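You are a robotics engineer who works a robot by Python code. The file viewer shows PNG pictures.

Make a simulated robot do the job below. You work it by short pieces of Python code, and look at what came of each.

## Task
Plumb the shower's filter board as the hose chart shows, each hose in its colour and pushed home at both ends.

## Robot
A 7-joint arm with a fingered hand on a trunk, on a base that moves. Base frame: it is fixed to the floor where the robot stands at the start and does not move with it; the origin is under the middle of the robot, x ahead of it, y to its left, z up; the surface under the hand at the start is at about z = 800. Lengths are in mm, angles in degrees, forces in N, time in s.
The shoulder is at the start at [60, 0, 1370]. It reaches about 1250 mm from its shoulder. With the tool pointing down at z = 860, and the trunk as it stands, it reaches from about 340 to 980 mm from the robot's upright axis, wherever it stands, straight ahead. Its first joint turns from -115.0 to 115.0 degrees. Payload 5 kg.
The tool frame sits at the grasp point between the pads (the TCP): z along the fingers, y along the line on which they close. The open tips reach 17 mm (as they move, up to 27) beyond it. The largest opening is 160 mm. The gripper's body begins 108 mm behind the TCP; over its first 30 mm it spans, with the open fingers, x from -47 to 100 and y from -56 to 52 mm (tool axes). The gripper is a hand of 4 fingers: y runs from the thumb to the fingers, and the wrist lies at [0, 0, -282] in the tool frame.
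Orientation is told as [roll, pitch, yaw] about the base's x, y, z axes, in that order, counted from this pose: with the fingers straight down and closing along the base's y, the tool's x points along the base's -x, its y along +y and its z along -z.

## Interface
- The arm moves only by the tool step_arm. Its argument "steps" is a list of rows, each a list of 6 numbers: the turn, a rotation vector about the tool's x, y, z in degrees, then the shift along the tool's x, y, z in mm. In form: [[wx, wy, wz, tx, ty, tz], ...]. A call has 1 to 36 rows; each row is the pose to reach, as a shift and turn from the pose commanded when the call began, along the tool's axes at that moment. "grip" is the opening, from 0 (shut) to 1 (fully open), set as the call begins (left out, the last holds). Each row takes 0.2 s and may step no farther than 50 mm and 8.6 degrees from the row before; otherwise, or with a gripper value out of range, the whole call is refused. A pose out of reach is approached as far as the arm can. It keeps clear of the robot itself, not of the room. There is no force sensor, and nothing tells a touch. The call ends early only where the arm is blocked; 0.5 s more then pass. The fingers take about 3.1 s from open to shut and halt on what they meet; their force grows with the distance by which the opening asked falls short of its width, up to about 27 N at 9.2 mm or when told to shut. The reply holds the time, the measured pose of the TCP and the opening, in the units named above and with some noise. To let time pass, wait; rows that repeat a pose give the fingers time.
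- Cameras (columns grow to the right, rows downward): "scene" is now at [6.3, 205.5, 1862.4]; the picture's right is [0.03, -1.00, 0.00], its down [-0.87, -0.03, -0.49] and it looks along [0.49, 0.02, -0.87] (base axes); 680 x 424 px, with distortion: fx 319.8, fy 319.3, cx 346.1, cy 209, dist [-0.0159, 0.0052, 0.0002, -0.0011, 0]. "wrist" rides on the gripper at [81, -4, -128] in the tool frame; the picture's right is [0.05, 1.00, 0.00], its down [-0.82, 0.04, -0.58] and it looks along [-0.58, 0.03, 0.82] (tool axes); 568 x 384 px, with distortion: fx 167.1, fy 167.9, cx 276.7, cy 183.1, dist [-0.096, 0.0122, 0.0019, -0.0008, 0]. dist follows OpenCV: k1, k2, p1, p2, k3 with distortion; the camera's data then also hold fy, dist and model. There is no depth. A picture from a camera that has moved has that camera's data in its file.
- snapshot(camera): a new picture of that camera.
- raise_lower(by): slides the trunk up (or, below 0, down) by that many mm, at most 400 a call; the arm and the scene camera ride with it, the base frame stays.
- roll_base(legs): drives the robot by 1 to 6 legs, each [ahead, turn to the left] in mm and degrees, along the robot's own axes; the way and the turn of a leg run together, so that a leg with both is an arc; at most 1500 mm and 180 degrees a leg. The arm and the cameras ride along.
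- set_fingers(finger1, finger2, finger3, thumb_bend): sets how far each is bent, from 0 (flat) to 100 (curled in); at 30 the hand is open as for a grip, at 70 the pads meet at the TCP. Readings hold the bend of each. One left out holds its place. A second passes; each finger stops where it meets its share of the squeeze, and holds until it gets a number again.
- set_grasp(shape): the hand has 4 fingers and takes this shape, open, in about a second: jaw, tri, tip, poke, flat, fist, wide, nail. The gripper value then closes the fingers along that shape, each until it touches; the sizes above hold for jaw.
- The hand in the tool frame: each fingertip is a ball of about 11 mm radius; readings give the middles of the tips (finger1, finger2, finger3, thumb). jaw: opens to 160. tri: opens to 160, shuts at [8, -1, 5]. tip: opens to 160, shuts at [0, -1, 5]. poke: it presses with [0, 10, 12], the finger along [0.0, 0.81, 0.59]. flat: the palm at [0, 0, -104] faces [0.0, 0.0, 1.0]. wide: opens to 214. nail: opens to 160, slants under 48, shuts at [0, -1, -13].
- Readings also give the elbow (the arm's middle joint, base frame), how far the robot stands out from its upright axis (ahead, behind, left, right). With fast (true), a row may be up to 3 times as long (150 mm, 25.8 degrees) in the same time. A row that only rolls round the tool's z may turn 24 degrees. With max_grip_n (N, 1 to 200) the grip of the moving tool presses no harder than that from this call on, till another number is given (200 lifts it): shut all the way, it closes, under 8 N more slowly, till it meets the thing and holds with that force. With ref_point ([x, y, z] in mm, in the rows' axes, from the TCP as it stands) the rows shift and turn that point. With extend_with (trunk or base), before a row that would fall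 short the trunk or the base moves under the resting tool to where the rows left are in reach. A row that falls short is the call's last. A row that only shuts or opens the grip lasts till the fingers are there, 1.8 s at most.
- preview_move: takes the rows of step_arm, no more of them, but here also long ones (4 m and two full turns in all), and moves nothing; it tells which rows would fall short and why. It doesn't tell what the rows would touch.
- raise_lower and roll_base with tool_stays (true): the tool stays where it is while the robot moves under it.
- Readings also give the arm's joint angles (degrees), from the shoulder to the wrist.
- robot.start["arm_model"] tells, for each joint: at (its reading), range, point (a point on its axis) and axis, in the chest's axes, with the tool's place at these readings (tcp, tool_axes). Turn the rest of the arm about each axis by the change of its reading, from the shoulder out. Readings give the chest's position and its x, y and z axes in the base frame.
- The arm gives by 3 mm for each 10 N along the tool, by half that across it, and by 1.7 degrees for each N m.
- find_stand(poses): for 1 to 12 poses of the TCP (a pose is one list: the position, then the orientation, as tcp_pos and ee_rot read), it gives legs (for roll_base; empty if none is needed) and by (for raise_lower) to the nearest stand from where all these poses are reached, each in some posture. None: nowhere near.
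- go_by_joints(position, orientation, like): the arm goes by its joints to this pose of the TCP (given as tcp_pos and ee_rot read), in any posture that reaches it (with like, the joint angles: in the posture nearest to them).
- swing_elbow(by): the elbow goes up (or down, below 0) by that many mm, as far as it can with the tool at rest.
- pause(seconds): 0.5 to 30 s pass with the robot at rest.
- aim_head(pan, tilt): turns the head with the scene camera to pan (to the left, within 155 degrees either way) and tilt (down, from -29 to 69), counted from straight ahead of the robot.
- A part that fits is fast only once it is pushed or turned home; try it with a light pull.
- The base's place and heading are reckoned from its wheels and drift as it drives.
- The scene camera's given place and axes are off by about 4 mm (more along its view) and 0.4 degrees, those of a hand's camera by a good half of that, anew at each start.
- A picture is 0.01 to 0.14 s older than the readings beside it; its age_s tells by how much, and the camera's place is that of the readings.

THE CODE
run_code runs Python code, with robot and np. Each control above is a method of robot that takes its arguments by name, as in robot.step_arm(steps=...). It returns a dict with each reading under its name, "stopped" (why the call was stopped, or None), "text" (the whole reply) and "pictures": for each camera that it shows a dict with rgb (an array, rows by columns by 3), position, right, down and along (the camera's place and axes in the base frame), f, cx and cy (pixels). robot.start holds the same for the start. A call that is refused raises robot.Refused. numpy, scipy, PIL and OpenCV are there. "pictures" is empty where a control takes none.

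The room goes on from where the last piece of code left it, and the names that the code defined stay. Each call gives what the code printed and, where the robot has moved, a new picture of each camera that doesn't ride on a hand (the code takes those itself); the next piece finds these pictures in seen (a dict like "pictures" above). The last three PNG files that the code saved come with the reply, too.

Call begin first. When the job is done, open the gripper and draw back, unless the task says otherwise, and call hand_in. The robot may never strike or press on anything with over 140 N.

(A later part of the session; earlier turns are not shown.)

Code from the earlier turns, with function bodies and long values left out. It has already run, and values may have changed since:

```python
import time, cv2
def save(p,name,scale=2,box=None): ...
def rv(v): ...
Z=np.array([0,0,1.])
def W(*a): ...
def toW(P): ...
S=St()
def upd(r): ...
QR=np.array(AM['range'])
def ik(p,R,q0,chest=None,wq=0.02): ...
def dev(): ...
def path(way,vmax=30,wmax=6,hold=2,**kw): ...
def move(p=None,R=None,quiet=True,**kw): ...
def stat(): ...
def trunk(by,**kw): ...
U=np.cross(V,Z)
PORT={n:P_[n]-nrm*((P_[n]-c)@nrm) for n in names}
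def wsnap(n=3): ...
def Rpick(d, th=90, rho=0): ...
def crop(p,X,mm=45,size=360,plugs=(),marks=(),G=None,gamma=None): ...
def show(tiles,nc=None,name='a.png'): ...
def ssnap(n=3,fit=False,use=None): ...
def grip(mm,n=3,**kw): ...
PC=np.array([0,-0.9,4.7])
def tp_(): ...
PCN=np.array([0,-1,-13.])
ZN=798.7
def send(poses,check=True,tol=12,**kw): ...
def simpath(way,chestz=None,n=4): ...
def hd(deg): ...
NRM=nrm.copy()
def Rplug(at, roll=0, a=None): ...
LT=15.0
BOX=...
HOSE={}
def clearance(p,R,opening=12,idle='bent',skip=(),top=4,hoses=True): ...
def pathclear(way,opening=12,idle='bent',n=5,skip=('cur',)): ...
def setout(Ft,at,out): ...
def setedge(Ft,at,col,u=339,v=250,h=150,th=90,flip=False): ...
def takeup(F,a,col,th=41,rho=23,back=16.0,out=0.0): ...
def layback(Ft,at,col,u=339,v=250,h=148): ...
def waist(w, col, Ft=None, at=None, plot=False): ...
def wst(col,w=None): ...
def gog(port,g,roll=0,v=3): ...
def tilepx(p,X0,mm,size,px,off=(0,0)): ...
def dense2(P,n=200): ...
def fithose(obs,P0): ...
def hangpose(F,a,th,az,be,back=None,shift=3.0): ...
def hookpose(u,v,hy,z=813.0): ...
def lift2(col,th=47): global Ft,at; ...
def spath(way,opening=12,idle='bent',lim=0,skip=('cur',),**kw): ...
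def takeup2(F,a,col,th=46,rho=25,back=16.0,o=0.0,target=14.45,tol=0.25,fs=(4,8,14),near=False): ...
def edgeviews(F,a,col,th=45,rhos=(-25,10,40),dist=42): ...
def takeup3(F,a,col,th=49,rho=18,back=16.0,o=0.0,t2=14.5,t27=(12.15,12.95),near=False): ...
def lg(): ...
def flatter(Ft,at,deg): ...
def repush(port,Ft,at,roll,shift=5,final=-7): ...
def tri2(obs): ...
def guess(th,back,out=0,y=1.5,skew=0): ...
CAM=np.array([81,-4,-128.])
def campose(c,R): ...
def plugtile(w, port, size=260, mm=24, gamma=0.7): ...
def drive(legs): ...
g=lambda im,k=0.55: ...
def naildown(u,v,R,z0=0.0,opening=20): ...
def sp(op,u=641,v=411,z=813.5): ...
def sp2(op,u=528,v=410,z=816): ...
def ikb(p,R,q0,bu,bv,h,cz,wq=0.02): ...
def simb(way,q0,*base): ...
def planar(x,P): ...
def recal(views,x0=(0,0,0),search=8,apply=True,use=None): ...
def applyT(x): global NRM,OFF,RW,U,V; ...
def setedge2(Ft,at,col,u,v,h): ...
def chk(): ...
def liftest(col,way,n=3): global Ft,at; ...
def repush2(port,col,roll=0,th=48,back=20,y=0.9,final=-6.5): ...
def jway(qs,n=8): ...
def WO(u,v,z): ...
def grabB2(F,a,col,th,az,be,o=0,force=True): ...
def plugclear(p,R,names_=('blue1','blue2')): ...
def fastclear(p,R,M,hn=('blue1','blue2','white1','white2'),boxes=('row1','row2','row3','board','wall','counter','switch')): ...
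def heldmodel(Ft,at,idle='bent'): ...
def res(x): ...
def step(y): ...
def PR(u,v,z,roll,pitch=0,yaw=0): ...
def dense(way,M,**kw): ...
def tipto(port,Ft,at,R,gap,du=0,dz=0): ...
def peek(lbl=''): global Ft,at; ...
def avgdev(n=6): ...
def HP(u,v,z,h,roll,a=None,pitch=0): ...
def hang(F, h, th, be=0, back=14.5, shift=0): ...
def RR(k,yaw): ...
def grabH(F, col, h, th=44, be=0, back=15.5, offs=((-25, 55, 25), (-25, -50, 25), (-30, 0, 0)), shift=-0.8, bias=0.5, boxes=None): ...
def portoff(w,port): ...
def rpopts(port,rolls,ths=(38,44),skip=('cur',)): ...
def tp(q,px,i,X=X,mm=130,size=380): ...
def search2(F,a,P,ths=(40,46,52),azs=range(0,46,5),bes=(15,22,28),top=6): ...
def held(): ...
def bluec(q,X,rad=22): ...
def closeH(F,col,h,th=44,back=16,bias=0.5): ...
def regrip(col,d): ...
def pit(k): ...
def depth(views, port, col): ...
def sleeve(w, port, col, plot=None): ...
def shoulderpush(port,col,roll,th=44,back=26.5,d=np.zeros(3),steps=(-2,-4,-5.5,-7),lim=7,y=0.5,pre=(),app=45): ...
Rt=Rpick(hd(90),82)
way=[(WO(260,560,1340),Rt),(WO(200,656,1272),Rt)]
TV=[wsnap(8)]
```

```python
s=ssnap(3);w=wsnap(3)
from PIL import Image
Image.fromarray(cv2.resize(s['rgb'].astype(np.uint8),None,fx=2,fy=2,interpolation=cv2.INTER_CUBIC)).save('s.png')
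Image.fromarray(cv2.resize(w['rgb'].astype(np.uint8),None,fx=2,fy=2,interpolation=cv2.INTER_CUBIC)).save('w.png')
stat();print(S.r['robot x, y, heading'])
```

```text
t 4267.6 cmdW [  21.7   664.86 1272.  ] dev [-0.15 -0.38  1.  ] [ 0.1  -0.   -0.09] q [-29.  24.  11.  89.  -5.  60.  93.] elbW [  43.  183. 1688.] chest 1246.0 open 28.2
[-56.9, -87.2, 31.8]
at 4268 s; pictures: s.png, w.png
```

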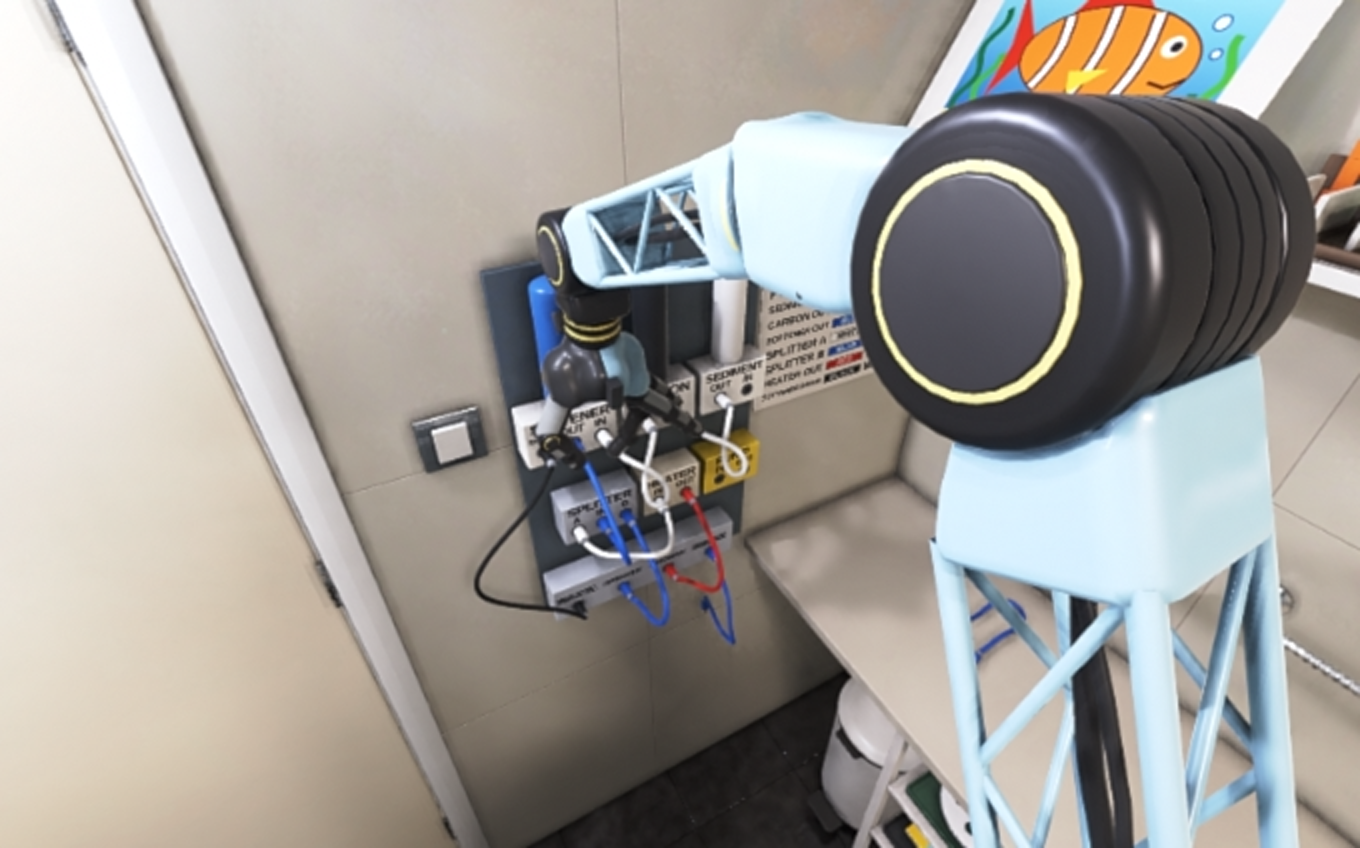

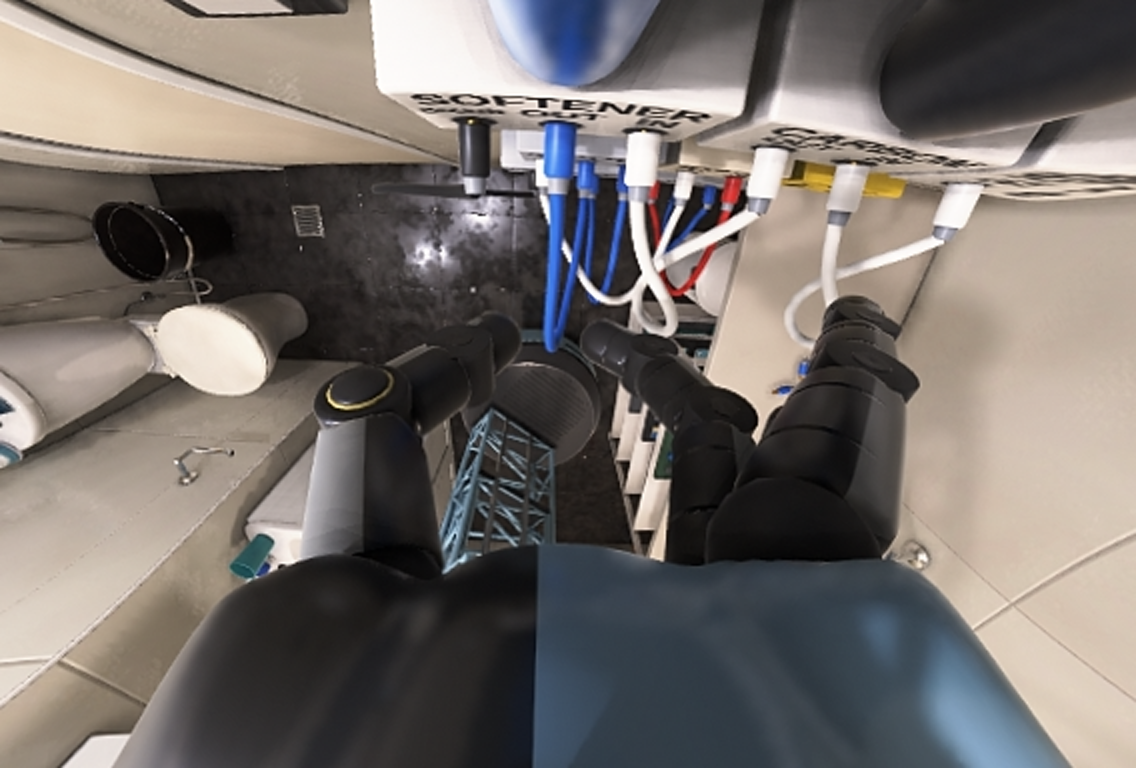

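```python
move(S.cp+W(15,-15,30),S.cR,vmax=10)
grip(27,2,max_grip_n=6)
T=[]
for b in (50,70,85,100):
    r=upd(robot.set_fingers(finger1=b,finger3=b));print(b,tp_())
    if b in(70,100): T.append(wsnap(2)['rgb'])
upd(robot.pause(seconds=1));print(tp_())
s=ssnap(2)
show([t.astype(np.uint8) for t in T],2,'a.png');Image.fromarray(crop(s,S.cp+Z*60,200,700)).save('b.png');stat()
```

```text
50 [30.1, 112.0, -5.7] [0.1, 23.6, 6.2] [-30.3, 112.0, -5.0] [0.0, -27.4, 4.8] open 127.1 bend [13.0, 63.0, 12.0, 63.0]
70 [29.4, 93.7, 4.4] [0.1, 23.6, 6.2] [-30.5, 94.8, 6.1] [0.0, -27.4, 4.8] open 109.8 bend [27.0, 63.0, 26.0, 63.0]
85 [29.6, 76.3, 10.4] [0.1, 23.6, 6.2] [-30.2, 80.7, 10.6] [0.4, -25.7, 3.6] open 93.0 bend [36.0, 63.0, 34.0, 63.0]
100 [30.0, 60.8, 13.1] [0.1, 23.6, 6.2] [-30.4, 66.1, 14.1] [0.4, -25.7, 3.6] open 78.3 bend [44.0, 63.0, 41.0, 63.0]
[30.2, 46.4, 13.1] [0.1, 23.6, 6.2] [-29.6, 51.0, 15.7] [0.1, -27.0, 4.4] open 64.8 bend [50.0, 63.0, 48.0, 63.0]
t 4276.0 cmdW [  36.7   649.86 1302.  ] dev [ 0.07 -0.28 -1.5 ] [ 0.1  -0.   -0.09] q [-28.  21.  11.  90.  -4.  62.  91.] elbW [  43.  162. 1700.] chest 1246.0 open 64.8
at 4276 s; pictures: scene, a.png, b.png
```

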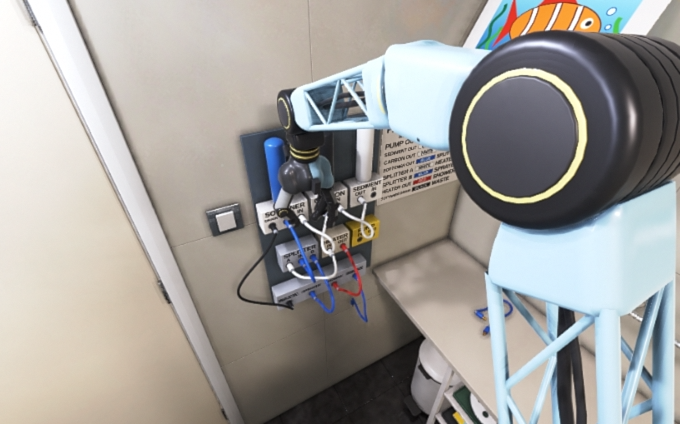

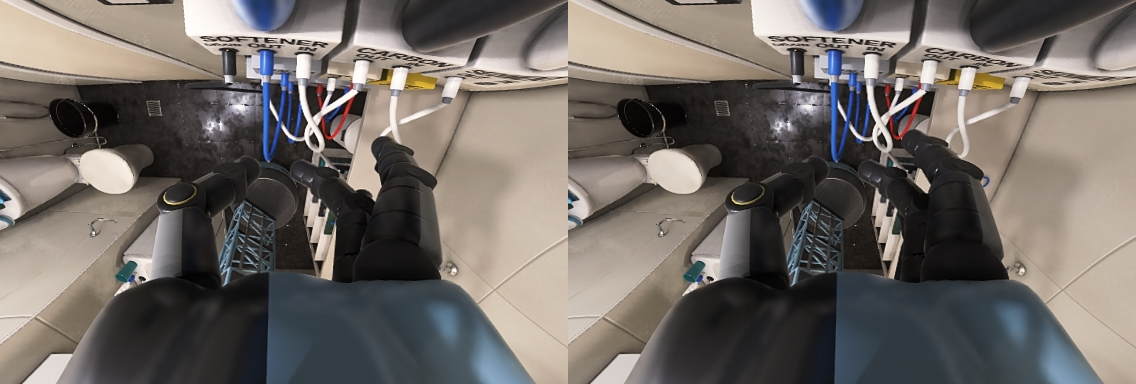

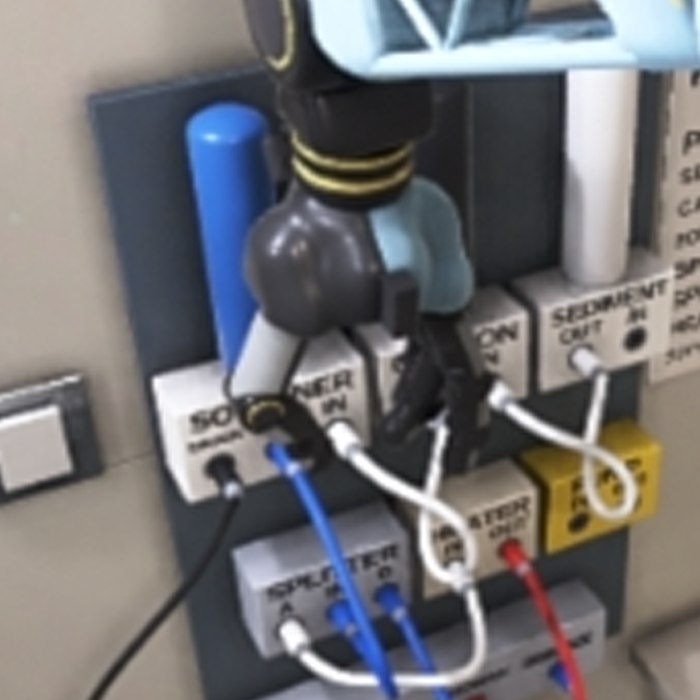

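```python
send([(S.cp,S.cR)]*2,max_grip_n=200);print(tp_())
T=[]
for b in (75,85,100,100):
    r=upd(robot.set_fingers(finger1=b,finger3=b));print(b,tp_())
T.append(wsnap(2)['rgb'])
for b in (66,68,70,72):
    r=upd(robot.set_fingers(finger2=b,thumb_bend=b));print(b,tp_())
T.append(wsnap(2)['rgb'])
s=ssnap(2)
show([t.astype(np.uint8) for t in T],2,'a.png');Image.fromarray(crop(s,S.cp+Z*60,160,700)).save('b.png');stat()
```

```text
[30.5, 9.1, 7.2] [0.1, 23.6, 6.2] [-29.8, 11.6, 10.9] [0.2, -27.3, 4.3] open 31.8 bend [70.0, 63.0, 67.0, 63.0]
75 [29.7, 0.5, -1.3] [0.1, 23.6, 6.2] [-30.2, -0.4, 0.1] [0.2, -27.3, 4.3] open 25.3 bend [75.0, 63.0, 75.0, 63.0]
85 [30.2, -14.8, -16.0] [0.1, 23.6, 6.2] [-29.8, -15.6, -19.4] [0.2, -27.3, 4.3] open 23.1 bend [83.0, 63.0, 85.0, 63.0]
100 [29.9, -25.5, -41.1] [0.1, 23.6, 6.2] [-28.9, -27.0, -43.8] [-0.4, -26.1, 2.9] open 38.6 bend [95.0, 63.0, 96.0, 40.0]
100 [30.2, -24.9, -52.9] [0.1, 23.6, 6.2] [-30.6, -24.6, -52.9] [0.5, -26.9, 3.7] open 49.5 bend [100.0, 63.0, 100.0, 37.0]
66 [30.2, -24.9, -52.9] [0.0, 19.6, 6.0] [-30.6, -24.6, -52.9] [-0.2, -15.1, -3.5] open 44.4 bend [100.0, 66.0, 100.0, 67.0]
68 [30.2, -24.9, -52.9] [0.1, 15.3, 5.6] [-30.6, -24.6, -52.9] [0.1, -8.3, -6.1] open 43.5 bend [100.0, 68.0, 100.0, 69.0]
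70 [30.2, -24.9, -52.9] [0.6, 13.3, 7.1] [-30.6, -24.6, -52.9] [0.0, -5.5, -4.4] open 44.8 bend [100.0, 69.0, 100.0, 71.0]
72 [30.2, -24.9, -52.9] [0.3, 12.0, 6.7] [-30.6, -24.6, -52.9] [0.1, -4.0, -6.0] open 44.6 bend [100.0, 69.0, 100.0, 72.0]
t 4285.6 cmdW [  36.7   649.86 1302.  ] dev [ 0.07 -0.28 -1.5 ] [ 0.1  -0.   -0.09] q [-28.  21.  11.  90.  -4.  62.  91.] elbW [  43.  162. 1700.] chest 1246.0 open 44.6
at 4286 s; pictures: scene, a.png, b.png
```

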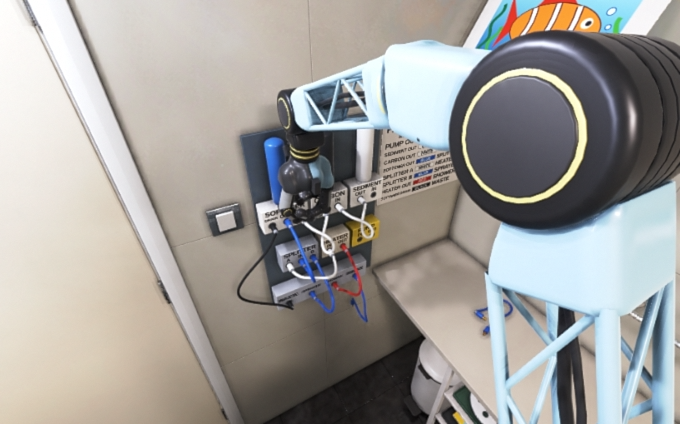

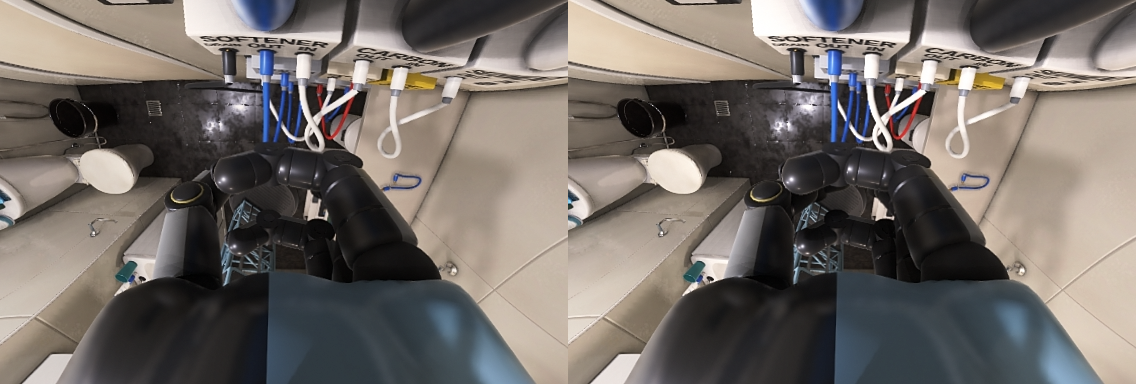

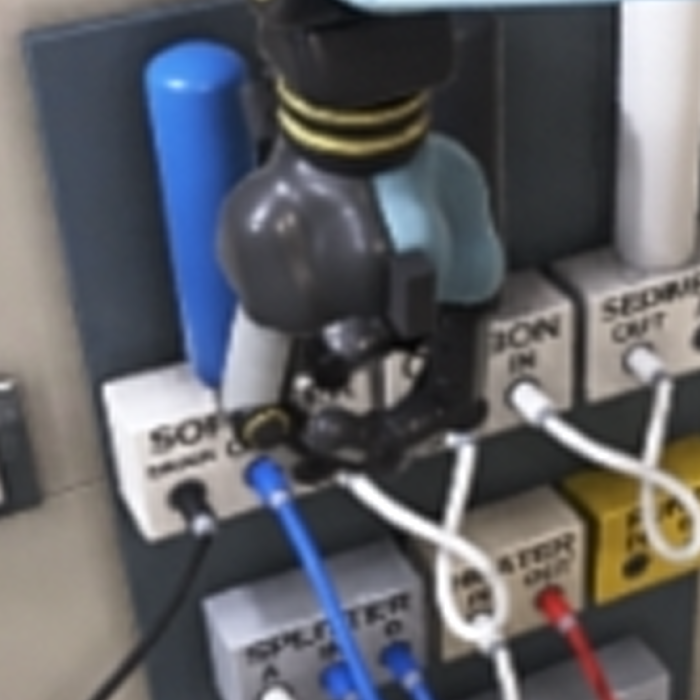

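```python
upd(robot.set_fingers(finger2=55,thumb_bend=50));print(tp_())
upd(robot.set_grasp(shape='tip'));print(tp_())
grip(27,3,max_grip_n=200);print(tp_())
grip(0,8,max_grip_n=15);print(tp_())
upd(robot.set_fingers(finger1=0,finger3=0));print(tp_())
upd(robot.pause(seconds=1));print(tp_())
w=wsnap(3);save(w,'a.png',2)
```

```text
[30.2, -24.9, -52.9] [-0.3, 39.6, 6.2] [-30.6, -24.6, -52.9] [-0.1, -38.7, -2.1] open 44.8 bend [100.0, 56.0, 100.0, 45.0]
[29.6, 120.0, -10.6] [0.2, 77.9, 7.2] [-29.9, 123.7, -14.7] [-0.1, -77.7, 4.3] open 129.3 bend [5.0, 36.0, 2.0, 39.0]
[30.0, 125.0, -15.6] [0.2, 24.1, 6.7] [-30.6, 123.4, -12.2] [-0.8, -25.1, 4.4] open 26.0 bend [1.0, 63.0, 2.0, 63.0]
[29.9, 96.0, 4.3] [0.1, 6.8, 6.2] [-29.7, 94.6, 4.7] [0.4, -11.3, 3.6] open 0.3 bend [26.0, 71.0, 27.0, 70.0]
[30.1, 120.9, -12.1] [0.1, 6.8, 6.2] [-30.6, 122.0, -13.0] [0.4, -11.3, 3.6] open 121.0 bend [5.0, 71.0, 4.0, 70.0]
[30.0, 124.7, -16.1] [0.1, 6.8, 6.2] [-30.7, 128.2, -17.6] [0.4, -11.3, 3.6] open 125.5 bend [1.0, 71.0, 0.0, 70.0]
at 4297 s; pictures: scene, a.png
```

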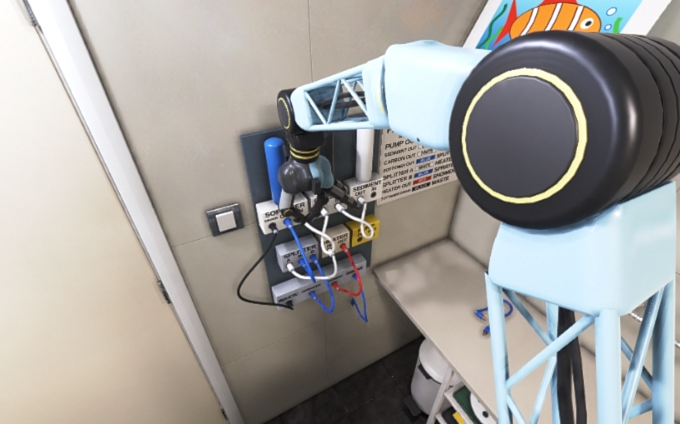

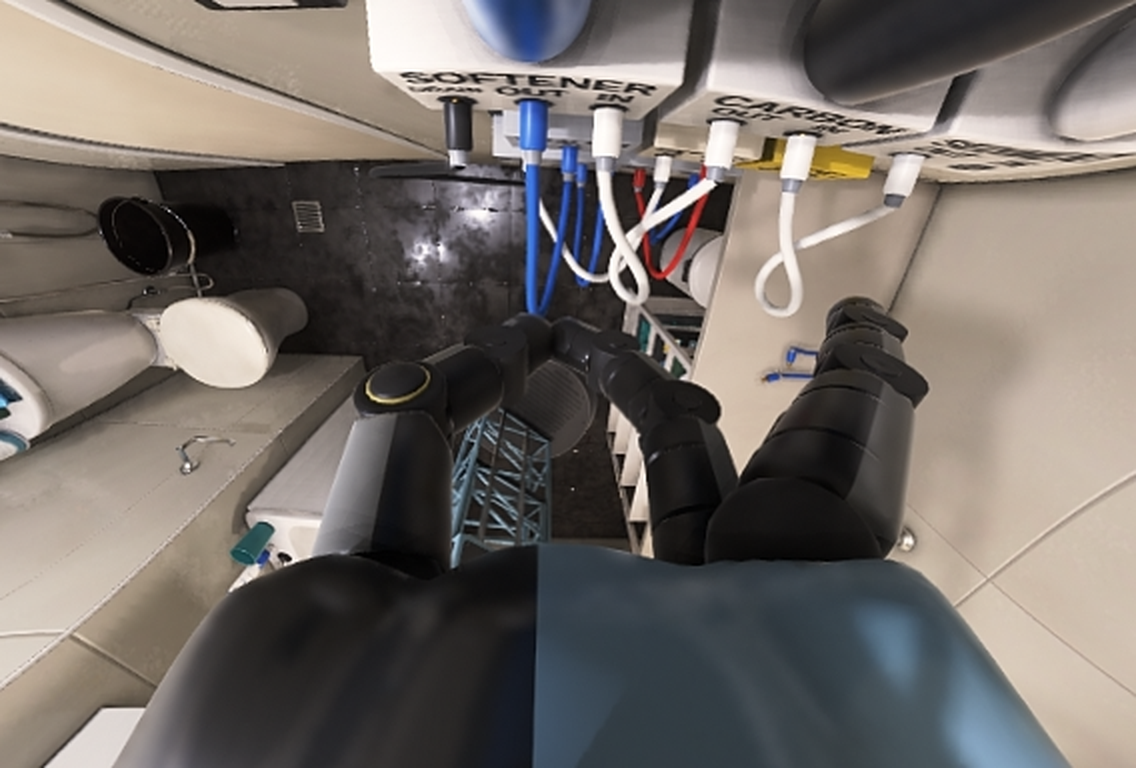

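```python
grip(7,5,max_grip_n=200);grip(7,4);print(tp_())
upd(robot.set_fingers(finger1=0,finger3=0));upd(robot.pause(seconds=0.6));print(tp_())
def npose(port,roll,th,back=33.5,out=8,M=None):
    M=(S.tips[1]+S.tips[3])/2 if M is None else M
    a=np.array([np.sin(np.radians(th)),0,np.cos(np.radians(th))]);R=Rplug(a,roll);side=rv(-NRM*roll)@U
    return PORT[port]-NRM*back+side*out-R@M,R,side
for port in ('CAR_IN','SOF_IN','SOF_DRAIN'):
    for th in (45,52):
        for roll in (80,90,100):
            p,R,sd=npose(port,roll,th,27)
            q,e,el,wr=ik(p,R,S.q,np.array(S.r['chest position'],float))
            print(port,th,roll,clearance(p,R,7,'flat',top=6),q.round(),round(e,1))
```

```text
[29.7, 124.1, -15.2] [0.5, 13.8, 6.8] [-30.1, 125.0, -15.4] [-0.2, -16.0, 4.3] open 7.4 bend [2.0, 68.0, 1.0, 68.0]
[30.2, 126.3, -16.1] [0.5, 13.8, 6.8] [-30.3, 125.9, -15.7] [-0.2, -16.0, 4.3] open 132.0 bend [0.0, 68.0, 0.0, 68.0]
CAR_IN 45 80 [('th/white2', -3), ('f2/white2', -1), ('f1/row1', 9), ('th/white1', 14), ('th/row1', 15), ('f2/row1', 16)] [ -3.  25.  20. 106.  54.  16.  26.] 0.1
CAR_IN 45 90 [('th/white2', -2), ('f2/white2', -1), ('th/white1', 8), ('f1/row1', 9), ('th/row1', 15), ('f1/cans', 16)] [ -1.  24.  26. 108.  15.   7.  59.] 0.1
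CAR_IN 45 100 [('th/white2', -2), ('f2/white2', -1), ('th/white1', 1), ('f1/row1', 12), ('f1/cans', 14), ('th/row1', 15)] [-18.  22.   9. 109. -13.   4.  85.] 0.0
CAR_IN 52 80 [('th/white2', -2), ('f2/white2', -1), ('f1/row1', 5), ('th/white1', 15), ('th/row1', 15), ('f2/row1', 16)] [ -7.  25.  16. 101.  32.  24.  48.] 0.0
CAR_IN 52 90 [('th/white2', -2), ('f2/white2', -1), ('f1/row1', 5), ('th/white1', 8), ('f1/cans', 12), ('th/row1', 15)] [-11.  24.  15. 103.  12.  18.  64.] 0.0
CAR_IN 52 100 [('th/white2', -2), ('f2/white2', -1), ('th/white1', 1), ('f1/row1', 8), ('f1/cans', 10), ('th/row1', 15)] [-19.  23.   9. 104. -16.  15.  88.] 0.0
SOF_IN 45 80 [('th/white1', -3), ('f2/white1', -1), ('f3/white2', 1), ('f1/white2', 4), ('f1/row1', 9), ('th/blue1', 9)] [ -4.  23.  31. 110.  22.   6.  64.] 0.1
SOF_IN 45 90 [('f3/white2', -5), ('th/white1', -2), ('f2/white1', -1), ('th/blue1', 3), ('f1/row1', 9), ('th/row1', 15)] [-23.  20.  12. 111.  -5.   4.  89.] 0.0
SOF_IN 45 100 [('th/white1', -2), ('th/blue1', -2), ('f2/white1', -1), ('f1/row1', 12), ('f1/cans', 14), ('f3/white2', 15)] [-47.  20. -12. 111. -35.   4. 119.] 0.1
SOF_IN 52 80 [('f3/white2', -3), ('th/white1', -2), ('f2/white1', -1), ('f1/white2', 3), ('f1/row1', 5), ('th/blue1', 9)] [-16.  22.  16. 105.  24.  17.  64.] 0.0
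SOF_IN 52 90 [('th/white1', -2), ('f3/white2', -1), ('f2/white1', -1), ('th/blue1', 4), ('f1/row1', 5), ('f1/cans', 12)] [-24.  21.  11. 106.  -4.  15.  89.] 0.0
SOF_IN 52 100 [('th/white1', -2), ('th/blue1', -2), ('f2/white1', -1), ('f1/row1', 8), ('f1/cans', 10), ('th/row1', 15)] [-32.  21.   6. 106. -35.  17. 116.] 0.0
SOF_DRAIN 45 80 [('f3/white1', -11), ('f2/blue1', -2), ('f1/row1', 9), ('f1/white1', 12), ('th/row1', 15), ('f2/row1', 16)] [-20.  21.  21. 111.   7.   3.  86.] 0.0
SOF_DRAIN 45 90 [('f2/blue1', 3), ('f3/white1', 4), ('f1/row1', 9), ('th/row1', 15), ('f1/cans', 16), ('f2/row1', 16)] [-44.  20.  -3. 111. -19.   4. 112.] 0.1
SOF_DRAIN 45 100 [('f2/blue1', 9), ('f1/row1', 12), ('f1/cans', 14), ('th/row1', 15), ('f2/row1', 16), ('f3/white1', 22)] [-39.  21.   8. 111. -76.  15. 162.] 0.1
SOF_DRAIN 52 80 [('f3/white1', -7), ('f2/blue1', -2), ('f1/row1', 5), ('f1/white1', 12), ('th/row1', 15), ('f2/row1', 16)] [-26.  22.  15. 106.  12.  15.  82.] 0.0
SOF_DRAIN 52 90 [('f2/blue1', 4), ('f1/row1', 5), ('f3/white1', 9), ('f1/cans', 12), ('th/row1', 15), ('f2/row1', 16)] [-35.  21.   8. 106. -18.  16. 109.] 0.0
SOF_DRAIN 52 100 [('f1/row1', 8), ('f2/blue1', 9), ('f1/cans', 10), ('th/row1', 15), ('f2/row1', 16), ('f3/white1', 26)] [-40.  22.   7. 106. -45.  21. 132.] 0.0
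at 4301 s; pictures: scene
```

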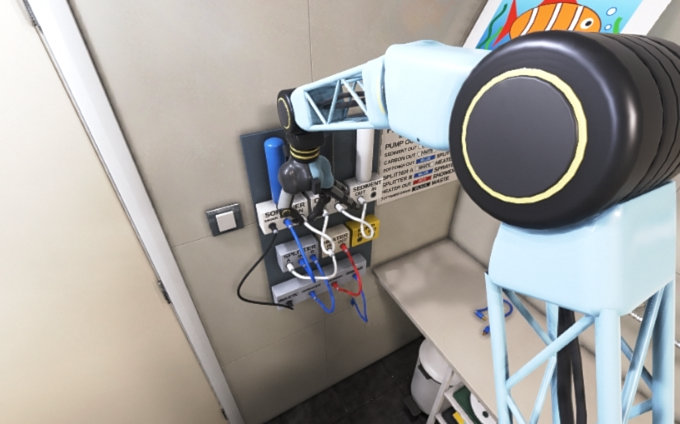

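```python
for cz in (1150,1050,950):
    ch=np.array(S.r['chest position'],float);ch[2]=cz
    q,e,el,wr=ik(S.cp,S.cR,S.q,ch);print(cz,'now',q.round(),round(e,1),el.round())
    for port,roll in (('CAR_IN',87),('SOF_IN',92),('SOF_DRAIN',95)):
        p,R,sd=npose(port,roll,48,27)
        q,e,el,wr=ik(p,R,q,ch);print('  ',port,q.round(),round(e,1),el.round())
print(QR)
```

```text
1150 now [-28.  19.  11.  80.  -4.  73.  91.] 0.0 [  41.  149. 1608.]
   CAR_IN [-10.  18.  14.  99.  22.  24.  57.] 0.0 [  96.  125. 1611.]
   SOF_IN [-26.  15.  10. 103.  -4.  20.  89.] 0.0 [  44.  117. 1620.]
   SOF_DRAIN [-37.  15.   8. 103. -26.  22. 114.] 0.0 [  12.  120. 1620.]
1050 now [-29.  20.  11.  66.  -4.  86.  91.] 0.0 [  40.  154. 1505.]
   CAR_IN [-12.  15.  12.  91.  17.  35.  64.] 0.0 [  81.  102. 1521.]
   SOF_IN [-25.  12.  11.  95.  -3.  31.  87.] 0.0 [  39.   89. 1530.]
   SOF_DRAIN [-34.  12.  10.  95. -18.  33. 105.] 0.0 [  15.   92. 1529.]
950 now [-30.  24.  11.  47.  -5. 101.  91.] 0.0 [  38.  190. 1387.]
   CAR_IN [-13.  14.  11.  79.  14.  47.  69.] 0.0 [  76.   97. 1424.]
   SOF_IN [-25.  11.  11.  84.  -2.  44.  87.] 0.0 [  36.   81. 1432.]
   SOF_DRAIN [-34.  11.  11.  83. -14.  45. 100.] 0.0 [  15.   84. 1432.]
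[[-112.  112.]
 [ -18.  155.]
 [-147.  147.]
 [   2.  147.]
 [-164.  164.]
 [-115.  115.]
 [-172.  172.]]
at 4301 s; pictures: none, as the robot has not moved
```

```python
p,R,sd=npose('CAR_IN',87,48)
spath([(WO(130,655,1300),S.cR)],7,'flat',vmax=20,lim=5)
trunk(-170,tool_stays=True);stat()
spath([(p+sd*55-NRM*25,R),(p+sd*22,R)],7,'flat',vmax=15,wmax=5,lim=4,hold=3);stat();print(tp_())
w=wsnap(4)
def dplug(port,extra=0): return (PORT[port]-NRM*extra,NRM)
show([crop(w,PORT['CAR_IN']-NRM*22,45,600,plugs=[dplug('CAR_IN',0.7)],gamma=0.7),plugtile(w,'CAR_IN',600)],2,'a.png');save(w,'b.png',2)
```

```text
t 4305.6 cmdW [ 131.7   663.86 1300.  ] dev [-1.16 -0.88  1.  ] [ 0.1  -0.   -0.09] q [-21.  22.  12.  66.  -4.  84.  83.] elbW [  71.  168. 1522.] chest 1078.0 open 132.0
t 4308.8 cmdW [ 186.14  725.97 1254.21] dev [ 0.67 -0.36 -0.51] [-0.    0.12  0.22] q [-9. 14. 15. 92. 17. 35. 64.] elbW [  86.   95. 1550.] chest 1078.0 open 132.0
[30.2, 126.3, -16.1] [0.5, 13.8, 6.8] [-30.3, 125.9, -15.7] [-0.2, -16.0, 4.3] open 132.0 bend [0.0, 68.0, 0.0, 68.0]
at 4309 s; pictures: scene, a.png, b.png
```

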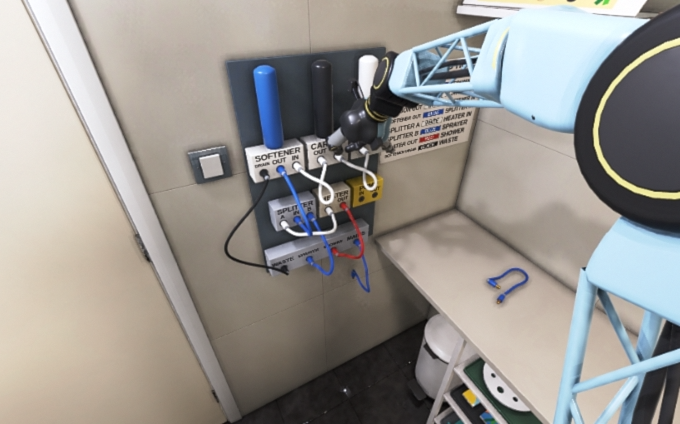

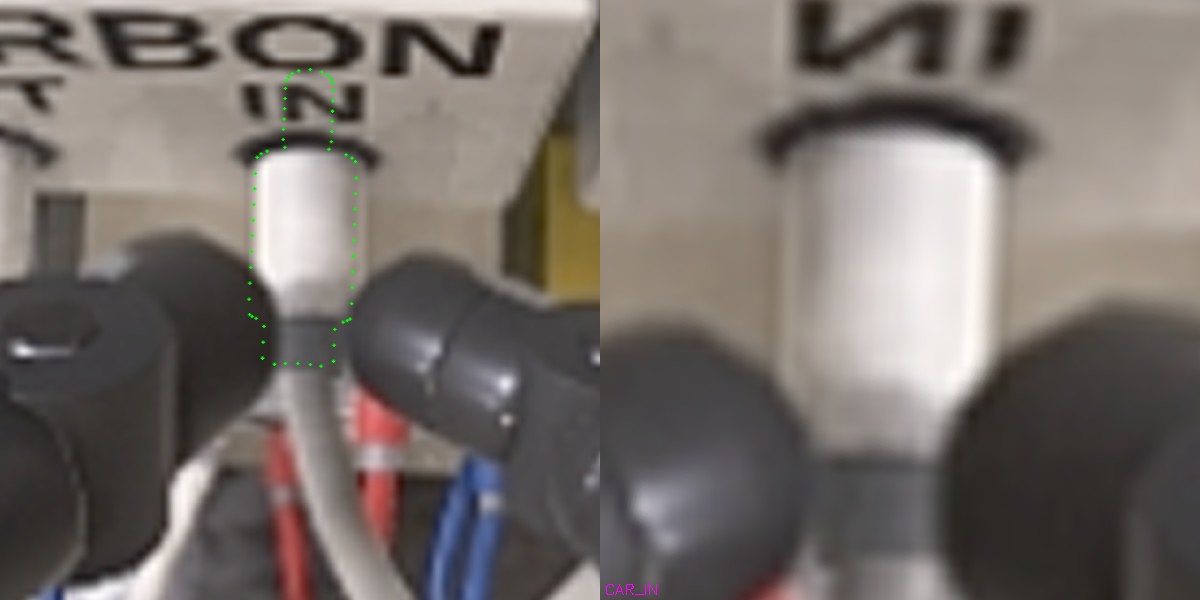

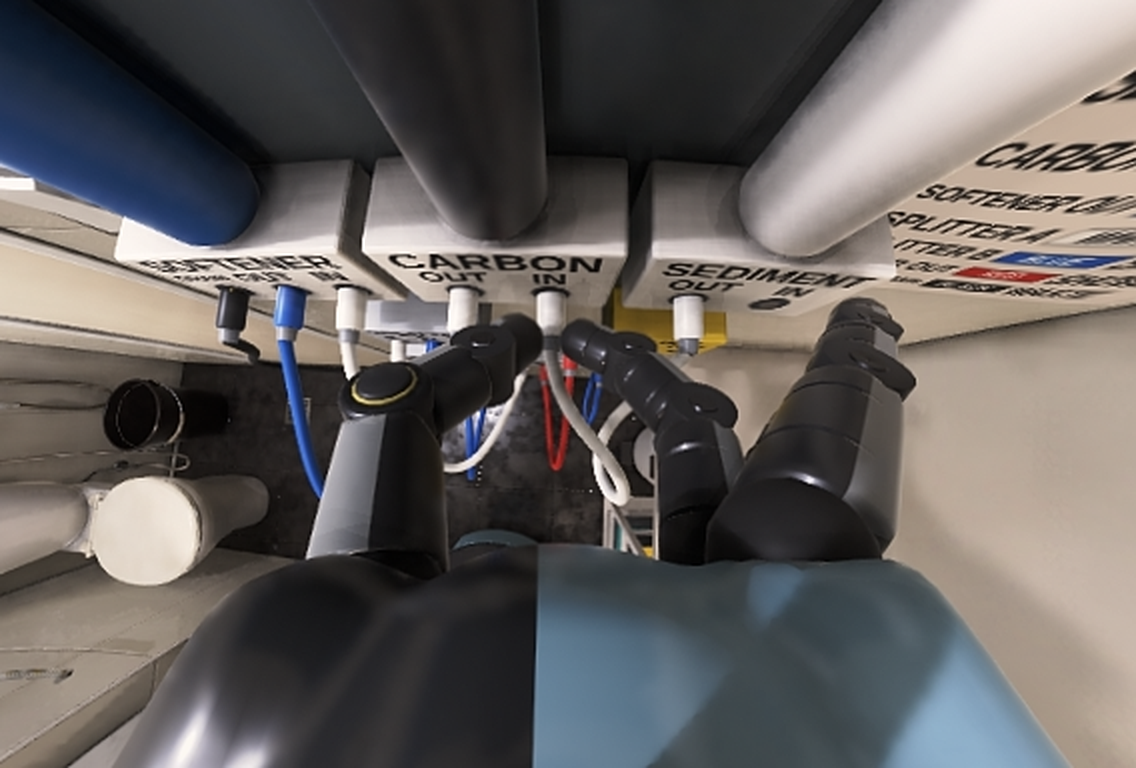

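```python
def devn(n=3):
    o=[dev()[0]]
    for i in range(n-1): send([(S.cp,S.cR)]);o.append(dev()[0])
    return np.mean(o,0)
def descend(p,R,sd,outs=(8,6,4,2,1,0,-1,-2,-3,-4,-5),lim=1.0):
    b=None;l=[]
    for o in outs:
        move(p+sd*o,R,vmax=3);d=devn()
        if b is None: b=d
        l.append((o,round(float((d-b)@sd),1),round(float(-(d-b)@NRM),1)))
        if l[-1][1]>lim: break
    print('b',toW(b).round(1),l);return b
b0=descend(p,R,sd);print(tp_())
w=wsnap(4);show([crop(w,PORT['CAR_IN']-NRM*22,45,600,plugs=[dplug('CAR_IN',0.7)],gamma=0.7),plugtile(w,'CAR_IN',600)],2,'a.png')
```

```text
b [ 0.1 -0.4 -0.8] [(8, 0.0, 0.0), (6, 1.6, -0.2)]
[30.2, 126.3, -16.1] [0.5, 13.8, 6.8] [-30.3, 125.9, -15.7] [-0.2, -16.0, 4.3] open 132.0 bend [0.0, 68.0, 0.0, 68.0]
at 4313 s; pictures: scene, a.png
```

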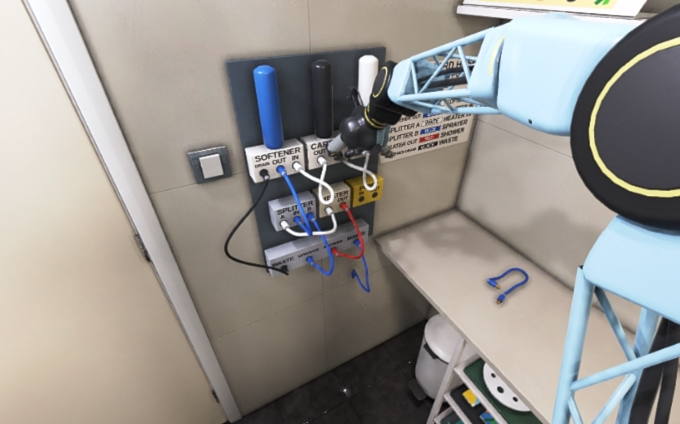

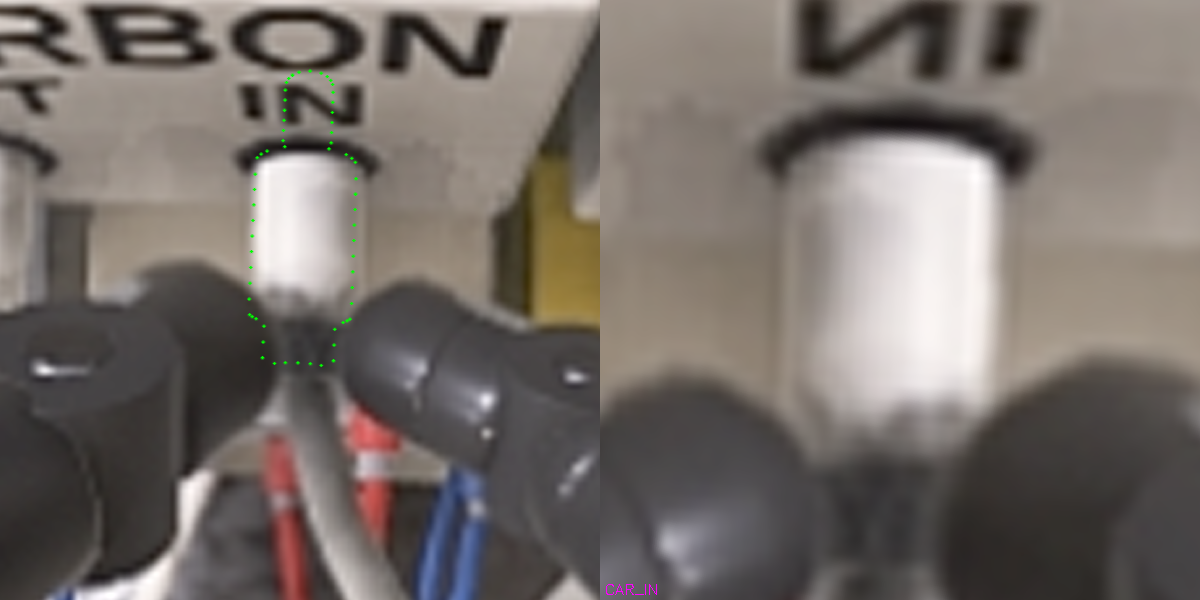

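```python
def descend(p,R,sd,outs,lim=2.6,b=None):
    l=[]
    for o in outs:
        move(p+sd*o,R,vmax=3);d=devn()
        if b is None: b=d
        l.append((o,toW(d).round(1).tolist(),toW(dev()[1]).round(1).tolist(),S.r['chest position'][2]))
        print(l[-1])
        if (d-b)@sd>lim: break
    return b
descend(p,R,sd,(6,4,2,1,0,-1,-2),b=b0);print(tp_())
w=wsnap(4);show([crop(w,PORT['CAR_IN']-NRM*22,45,600,plugs=[dplug('CAR_IN',0.7)],gamma=0.7),plugtile(w,'CAR_IN',600)],2,'a.png')
```

```text
(6, [0.1, -0.2, 0.9], [-0.0, 0.1, 0.2], 1078.0)
(4, [0.3, -0.8, -0.1], [-0.0, 0.1, 0.2], 1078.0)
(2, [0.5, 0.7, 0.2], [-0.0, 0.1, 0.2], 1078.0)
(1, [-0.3, -0.4, 0.4], [-0.0, 0.1, 0.2], 1078.0)
(0, [-0.1, -0.2, -0.0], [-0.0, 0.1, 0.2], 1078.0)
(-1, [-0.6, -0.4, 0.9], [-0.0, 0.1, 0.2], 1078.0)
(-2, [-1.4, 1.2, -0.6], [-0.1, 0.0, 0.1], 1078.0)
[30.2, 126.3, -16.1] [0.5, 13.8, 6.8] [-30.3, 125.9, -15.7] [-0.2, -16.0, 4.3] open 132.0 bend [0.0, 68.0, 0.0, 68.0]
at 4322 s; pictures: scene, a.png
```

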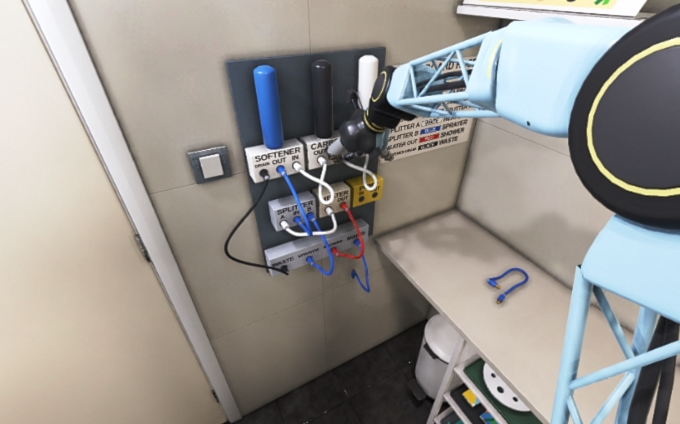

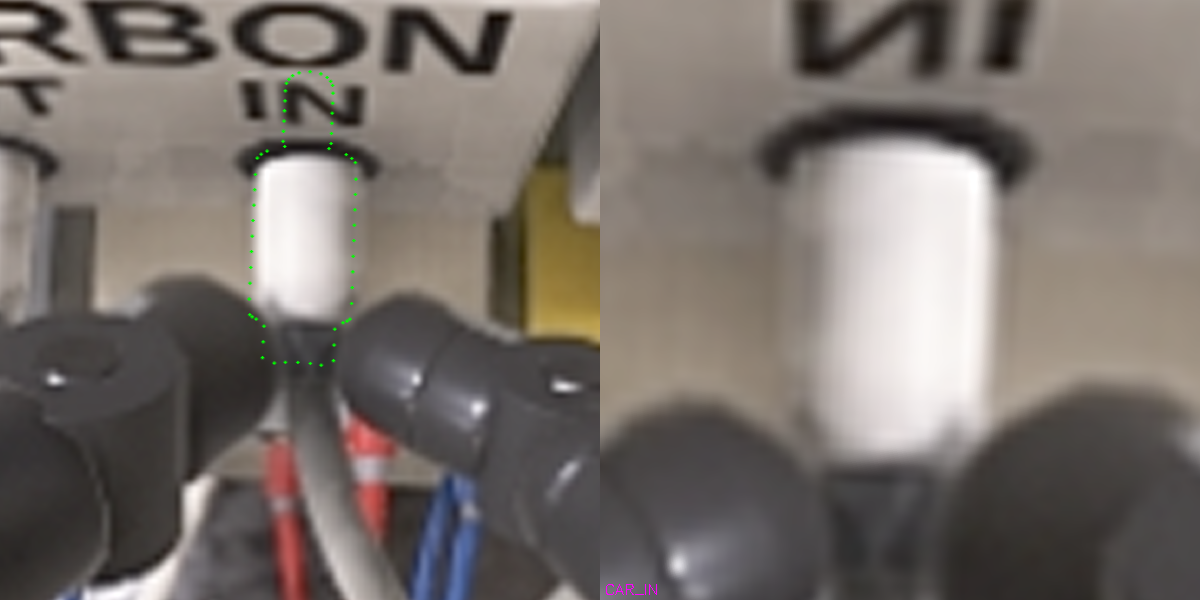

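```python
descend(p,R,sd,(-4,),b=b0);print(tp_())
def pushsteps(port,steps,lim=6.5,pics=True):
    p0,R=S.cp.copy(),S.cR.copy();T=[plugtile(wsnap(3),port,300,gamma=0.9)]
    for g_ in steps:
        move(p0+NRM*g_,R,vmax=3);d=dev()
        print(g_,toW(d[0]).round(1),toW(d[1]).round(1),S.tips[1].round(1),S.tips[3].round(1))
        if pics: T.append(plugtile(wsnap(3),port,300,gamma=0.9))
        if -d[0]@NRM>lim: break
    return T,p0
T,p0=pushsteps('CAR_IN',(2,4,6,7.5,9));show(T,3,'a.png')
```

```text
(-4, [-0.8, -0.7, 0.7], [-0.1, 0.0, 0.1], 1078.0)
[30.2, 126.3, -16.1] [-0.2, 15.2, 6.7] [-30.3, 125.9, -15.7] [-0.2, -16.0, 4.3] open 132.0 bend [0.0, 68.0, 0.0, 68.0]
2 [-0.  -0.9  0.7] [-0.1  0.   0.1] [-0.2 15.2  6.7] [ -0.2 -16.    4.3]
4 [-0.7 -0.8 -0.1] [-0.1  0.1  0.1] [ 0.7 15.2  7.7] [ -0.2 -16.    4.3]
6 [ 0.4 -1.8  0.6] [-0.1  0.1  0.1] [ 0.7 15.2  7.7] [ -0.3 -17.1   3.5]
7.5 [ 0.2 -3.   0.2] [-0.1  0.1  0.1] [ 0.7 15.2  7.7] [ -0.3 -17.1   3.5]
9 [-0.7 -2.2 -0.3] [-0.1  0.1  0.1] [ 0.2 16.6  6.5] [ -0.3 -17.1   3.5]
at 4327 s; pictures: scene, a.png
```

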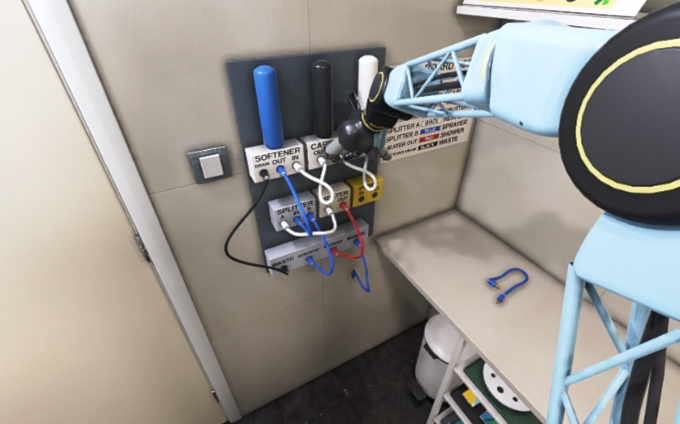

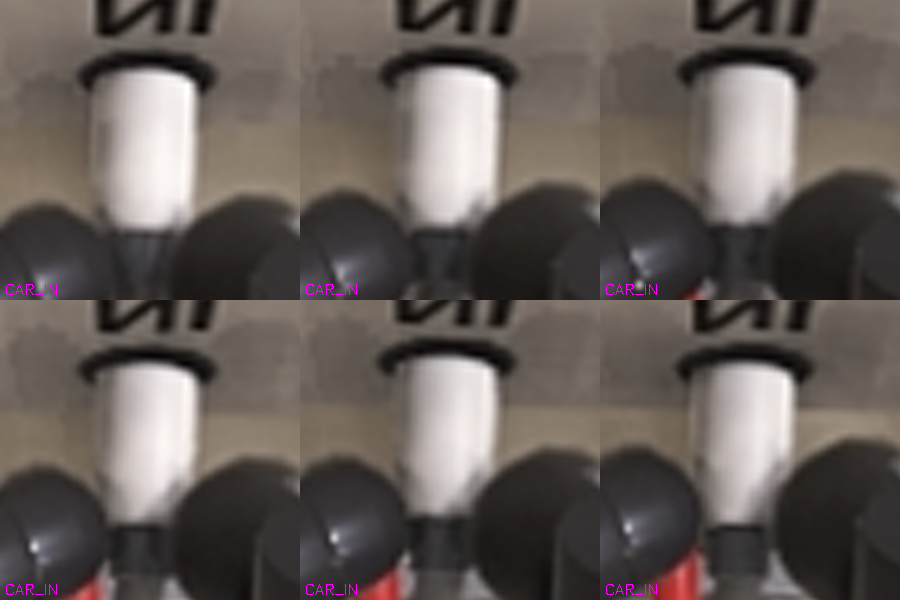

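```python
Rk=S.cR.copy()
path([(S.cp+sd*8-NRM*2,Rk),(p+sd*30-NRM*12,Rk)],vmax=4)
for o in (14,5,3,2,1,0.3):
    grip(o,6,max_grip_n=200);print(o,tp_())
grip(16,4);print(tp_())
```

```text
14 [30.1, 124.2, -15.2] [-0.3, 18.5, 7.3] [-30.2, 122.1, -13.4] [0.3, -19.9, 4.0] open 13.4 bend [1.0, 66.0, 3.0, 66.0]
5 [30.5, 124.4, -13.5] [-0.8, 12.7, 5.9] [-30.4, 125.3, -14.8] [0.4, -15.0, 3.8] open 4.3 bend [2.0, 69.0, 1.0, 69.0]
3 [30.1, 104.0, 1.5] [-0.2, 7.7, 6.3] [-29.1, 102.4, 0.3] [0.7, -9.1, 3.2] open 0.1 bend [18.0, 71.0, 20.0, 70.0]
2 [29.6, 96.8, 3.5] [-0.2, 7.7, 6.3] [-30.4, 93.8, 5.3] [0.7, -9.1, 3.2] open 0.1 bend [25.0, 71.0, 27.0, 70.0]
1 [30.2, 93.4, 5.0] [-0.2, 7.7, 6.3] [-30.4, 93.8, 5.3] [0.7, -9.1, 3.2] open 0.1 bend [28.0, 71.0, 27.0, 70.0]
0.3 [30.2, 93.4, 5.0] [-0.2, 7.7, 6.3] [-30.9, 94.7, 4.1] [0.7, -9.1, 3.2] open 0.1 bend [28.0, 71.0, 27.0, 70.0]
[29.9, 123.7, -15.6] [-0.7, 18.1, 6.5] [-30.1, 123.6, -14.8] [0.1, -20.0, 3.5] open 15.4 bend [2.0, 66.0, 2.0, 66.0]
at 4341 s; pictures: scene
```

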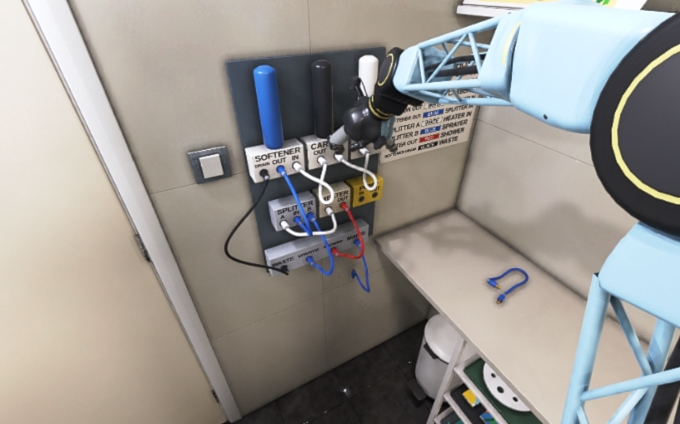

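```python
grip(4,7);print(tp_());ok=S.tips[0][1]>118
grip(16,4);print(tp_())
GSQ=4 if ok else 5
MM=np.array([0,-0.9,5.2])
def collarpush(port,roll,th,out=1.5,back=31,steps=(2,4,5.5,7,8.5),d=np.zeros(3),app=25,op=16,lim=6.0):
    p,R,sd=npose(port,roll,th,back,out,MM);p=p+d
    grip(op,2,max_grip_n=200)
    spath([(p+sd*app-NRM*5,R),(p+sd*8-NRM*1,R)],op,'flat',vmax=10,wmax=4,hold=0,lim=3);spath([(p,R)],op,'flat',vmax=3,lim=3,hold=3)
    w0=wsnap(3);print('dev',toW(dev()[0]).round(1))
    grip(9,4);grip(GSQ,6);print('grip',tp_(),toW(dev()[0]).round(1))
    T,p0=pushsteps(port,steps,lim)
    move(p+NRM*2,R,vmax=3);grip(op,5);move(p,R,vmax=3,hold=2)
    return [plugtile(w0,port,300,gamma=0.9)]+T+[plugtile(wsnap(3),port,300,gamma=0.9)]
T=collarpush('CAR_IN',87,47);show(T,4,'a.png')
```

```text
[30.0, 125.3, -15.4] [-0.2, 12.6, 5.5] [-30.3, 123.6, -13.1] [0.5, -14.3, 4.9] open 3.8 bend [1.0, 69.0, 2.0, 69.0]
[30.0, 125.3, -15.4] [-0.1, 17.5, 7.4] [-30.3, 123.6, -13.1] [0.5, -21.0, 3.5] open 16.0 bend [1.0, 66.0, 2.0, 66.0]
dev [-0.2 -0.2  0.4]
grip [30.4, 95.5, 3.9] [-0.2, 12.8, 5.7] [-30.1, 105.5, 0.7] [0.3, -15.5, 3.2] open 7.1 bend [26.0, 69.0, 18.0, 68.0] [ 0.6 -1.8  0.3]
2 [ 0.8 -3.5  0.4] [-0.1  0.1 -0.1] [-0.2 12.8  5.7] [  0.3 -15.5   3.2]
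4 [ 0.7 -4.1  0.5] [-0.1  0.1 -0.2] [-0.2 12.8  5.7] [  0.3 -15.5   3.2]
5.5 [ 0.6 -5.2  0.6] [-0.3  0.1 -0.3] [-0.2 12.8  5.7] [  0.3 -15.5   3.2]
7 [ 0.3 -6.9  0.1] [-0.4  0.2 -0.7] [-0.2 12.8  5.7] [  0.3 -15.5   3.2]
at 4358 s; pictures: scene, a.png
```

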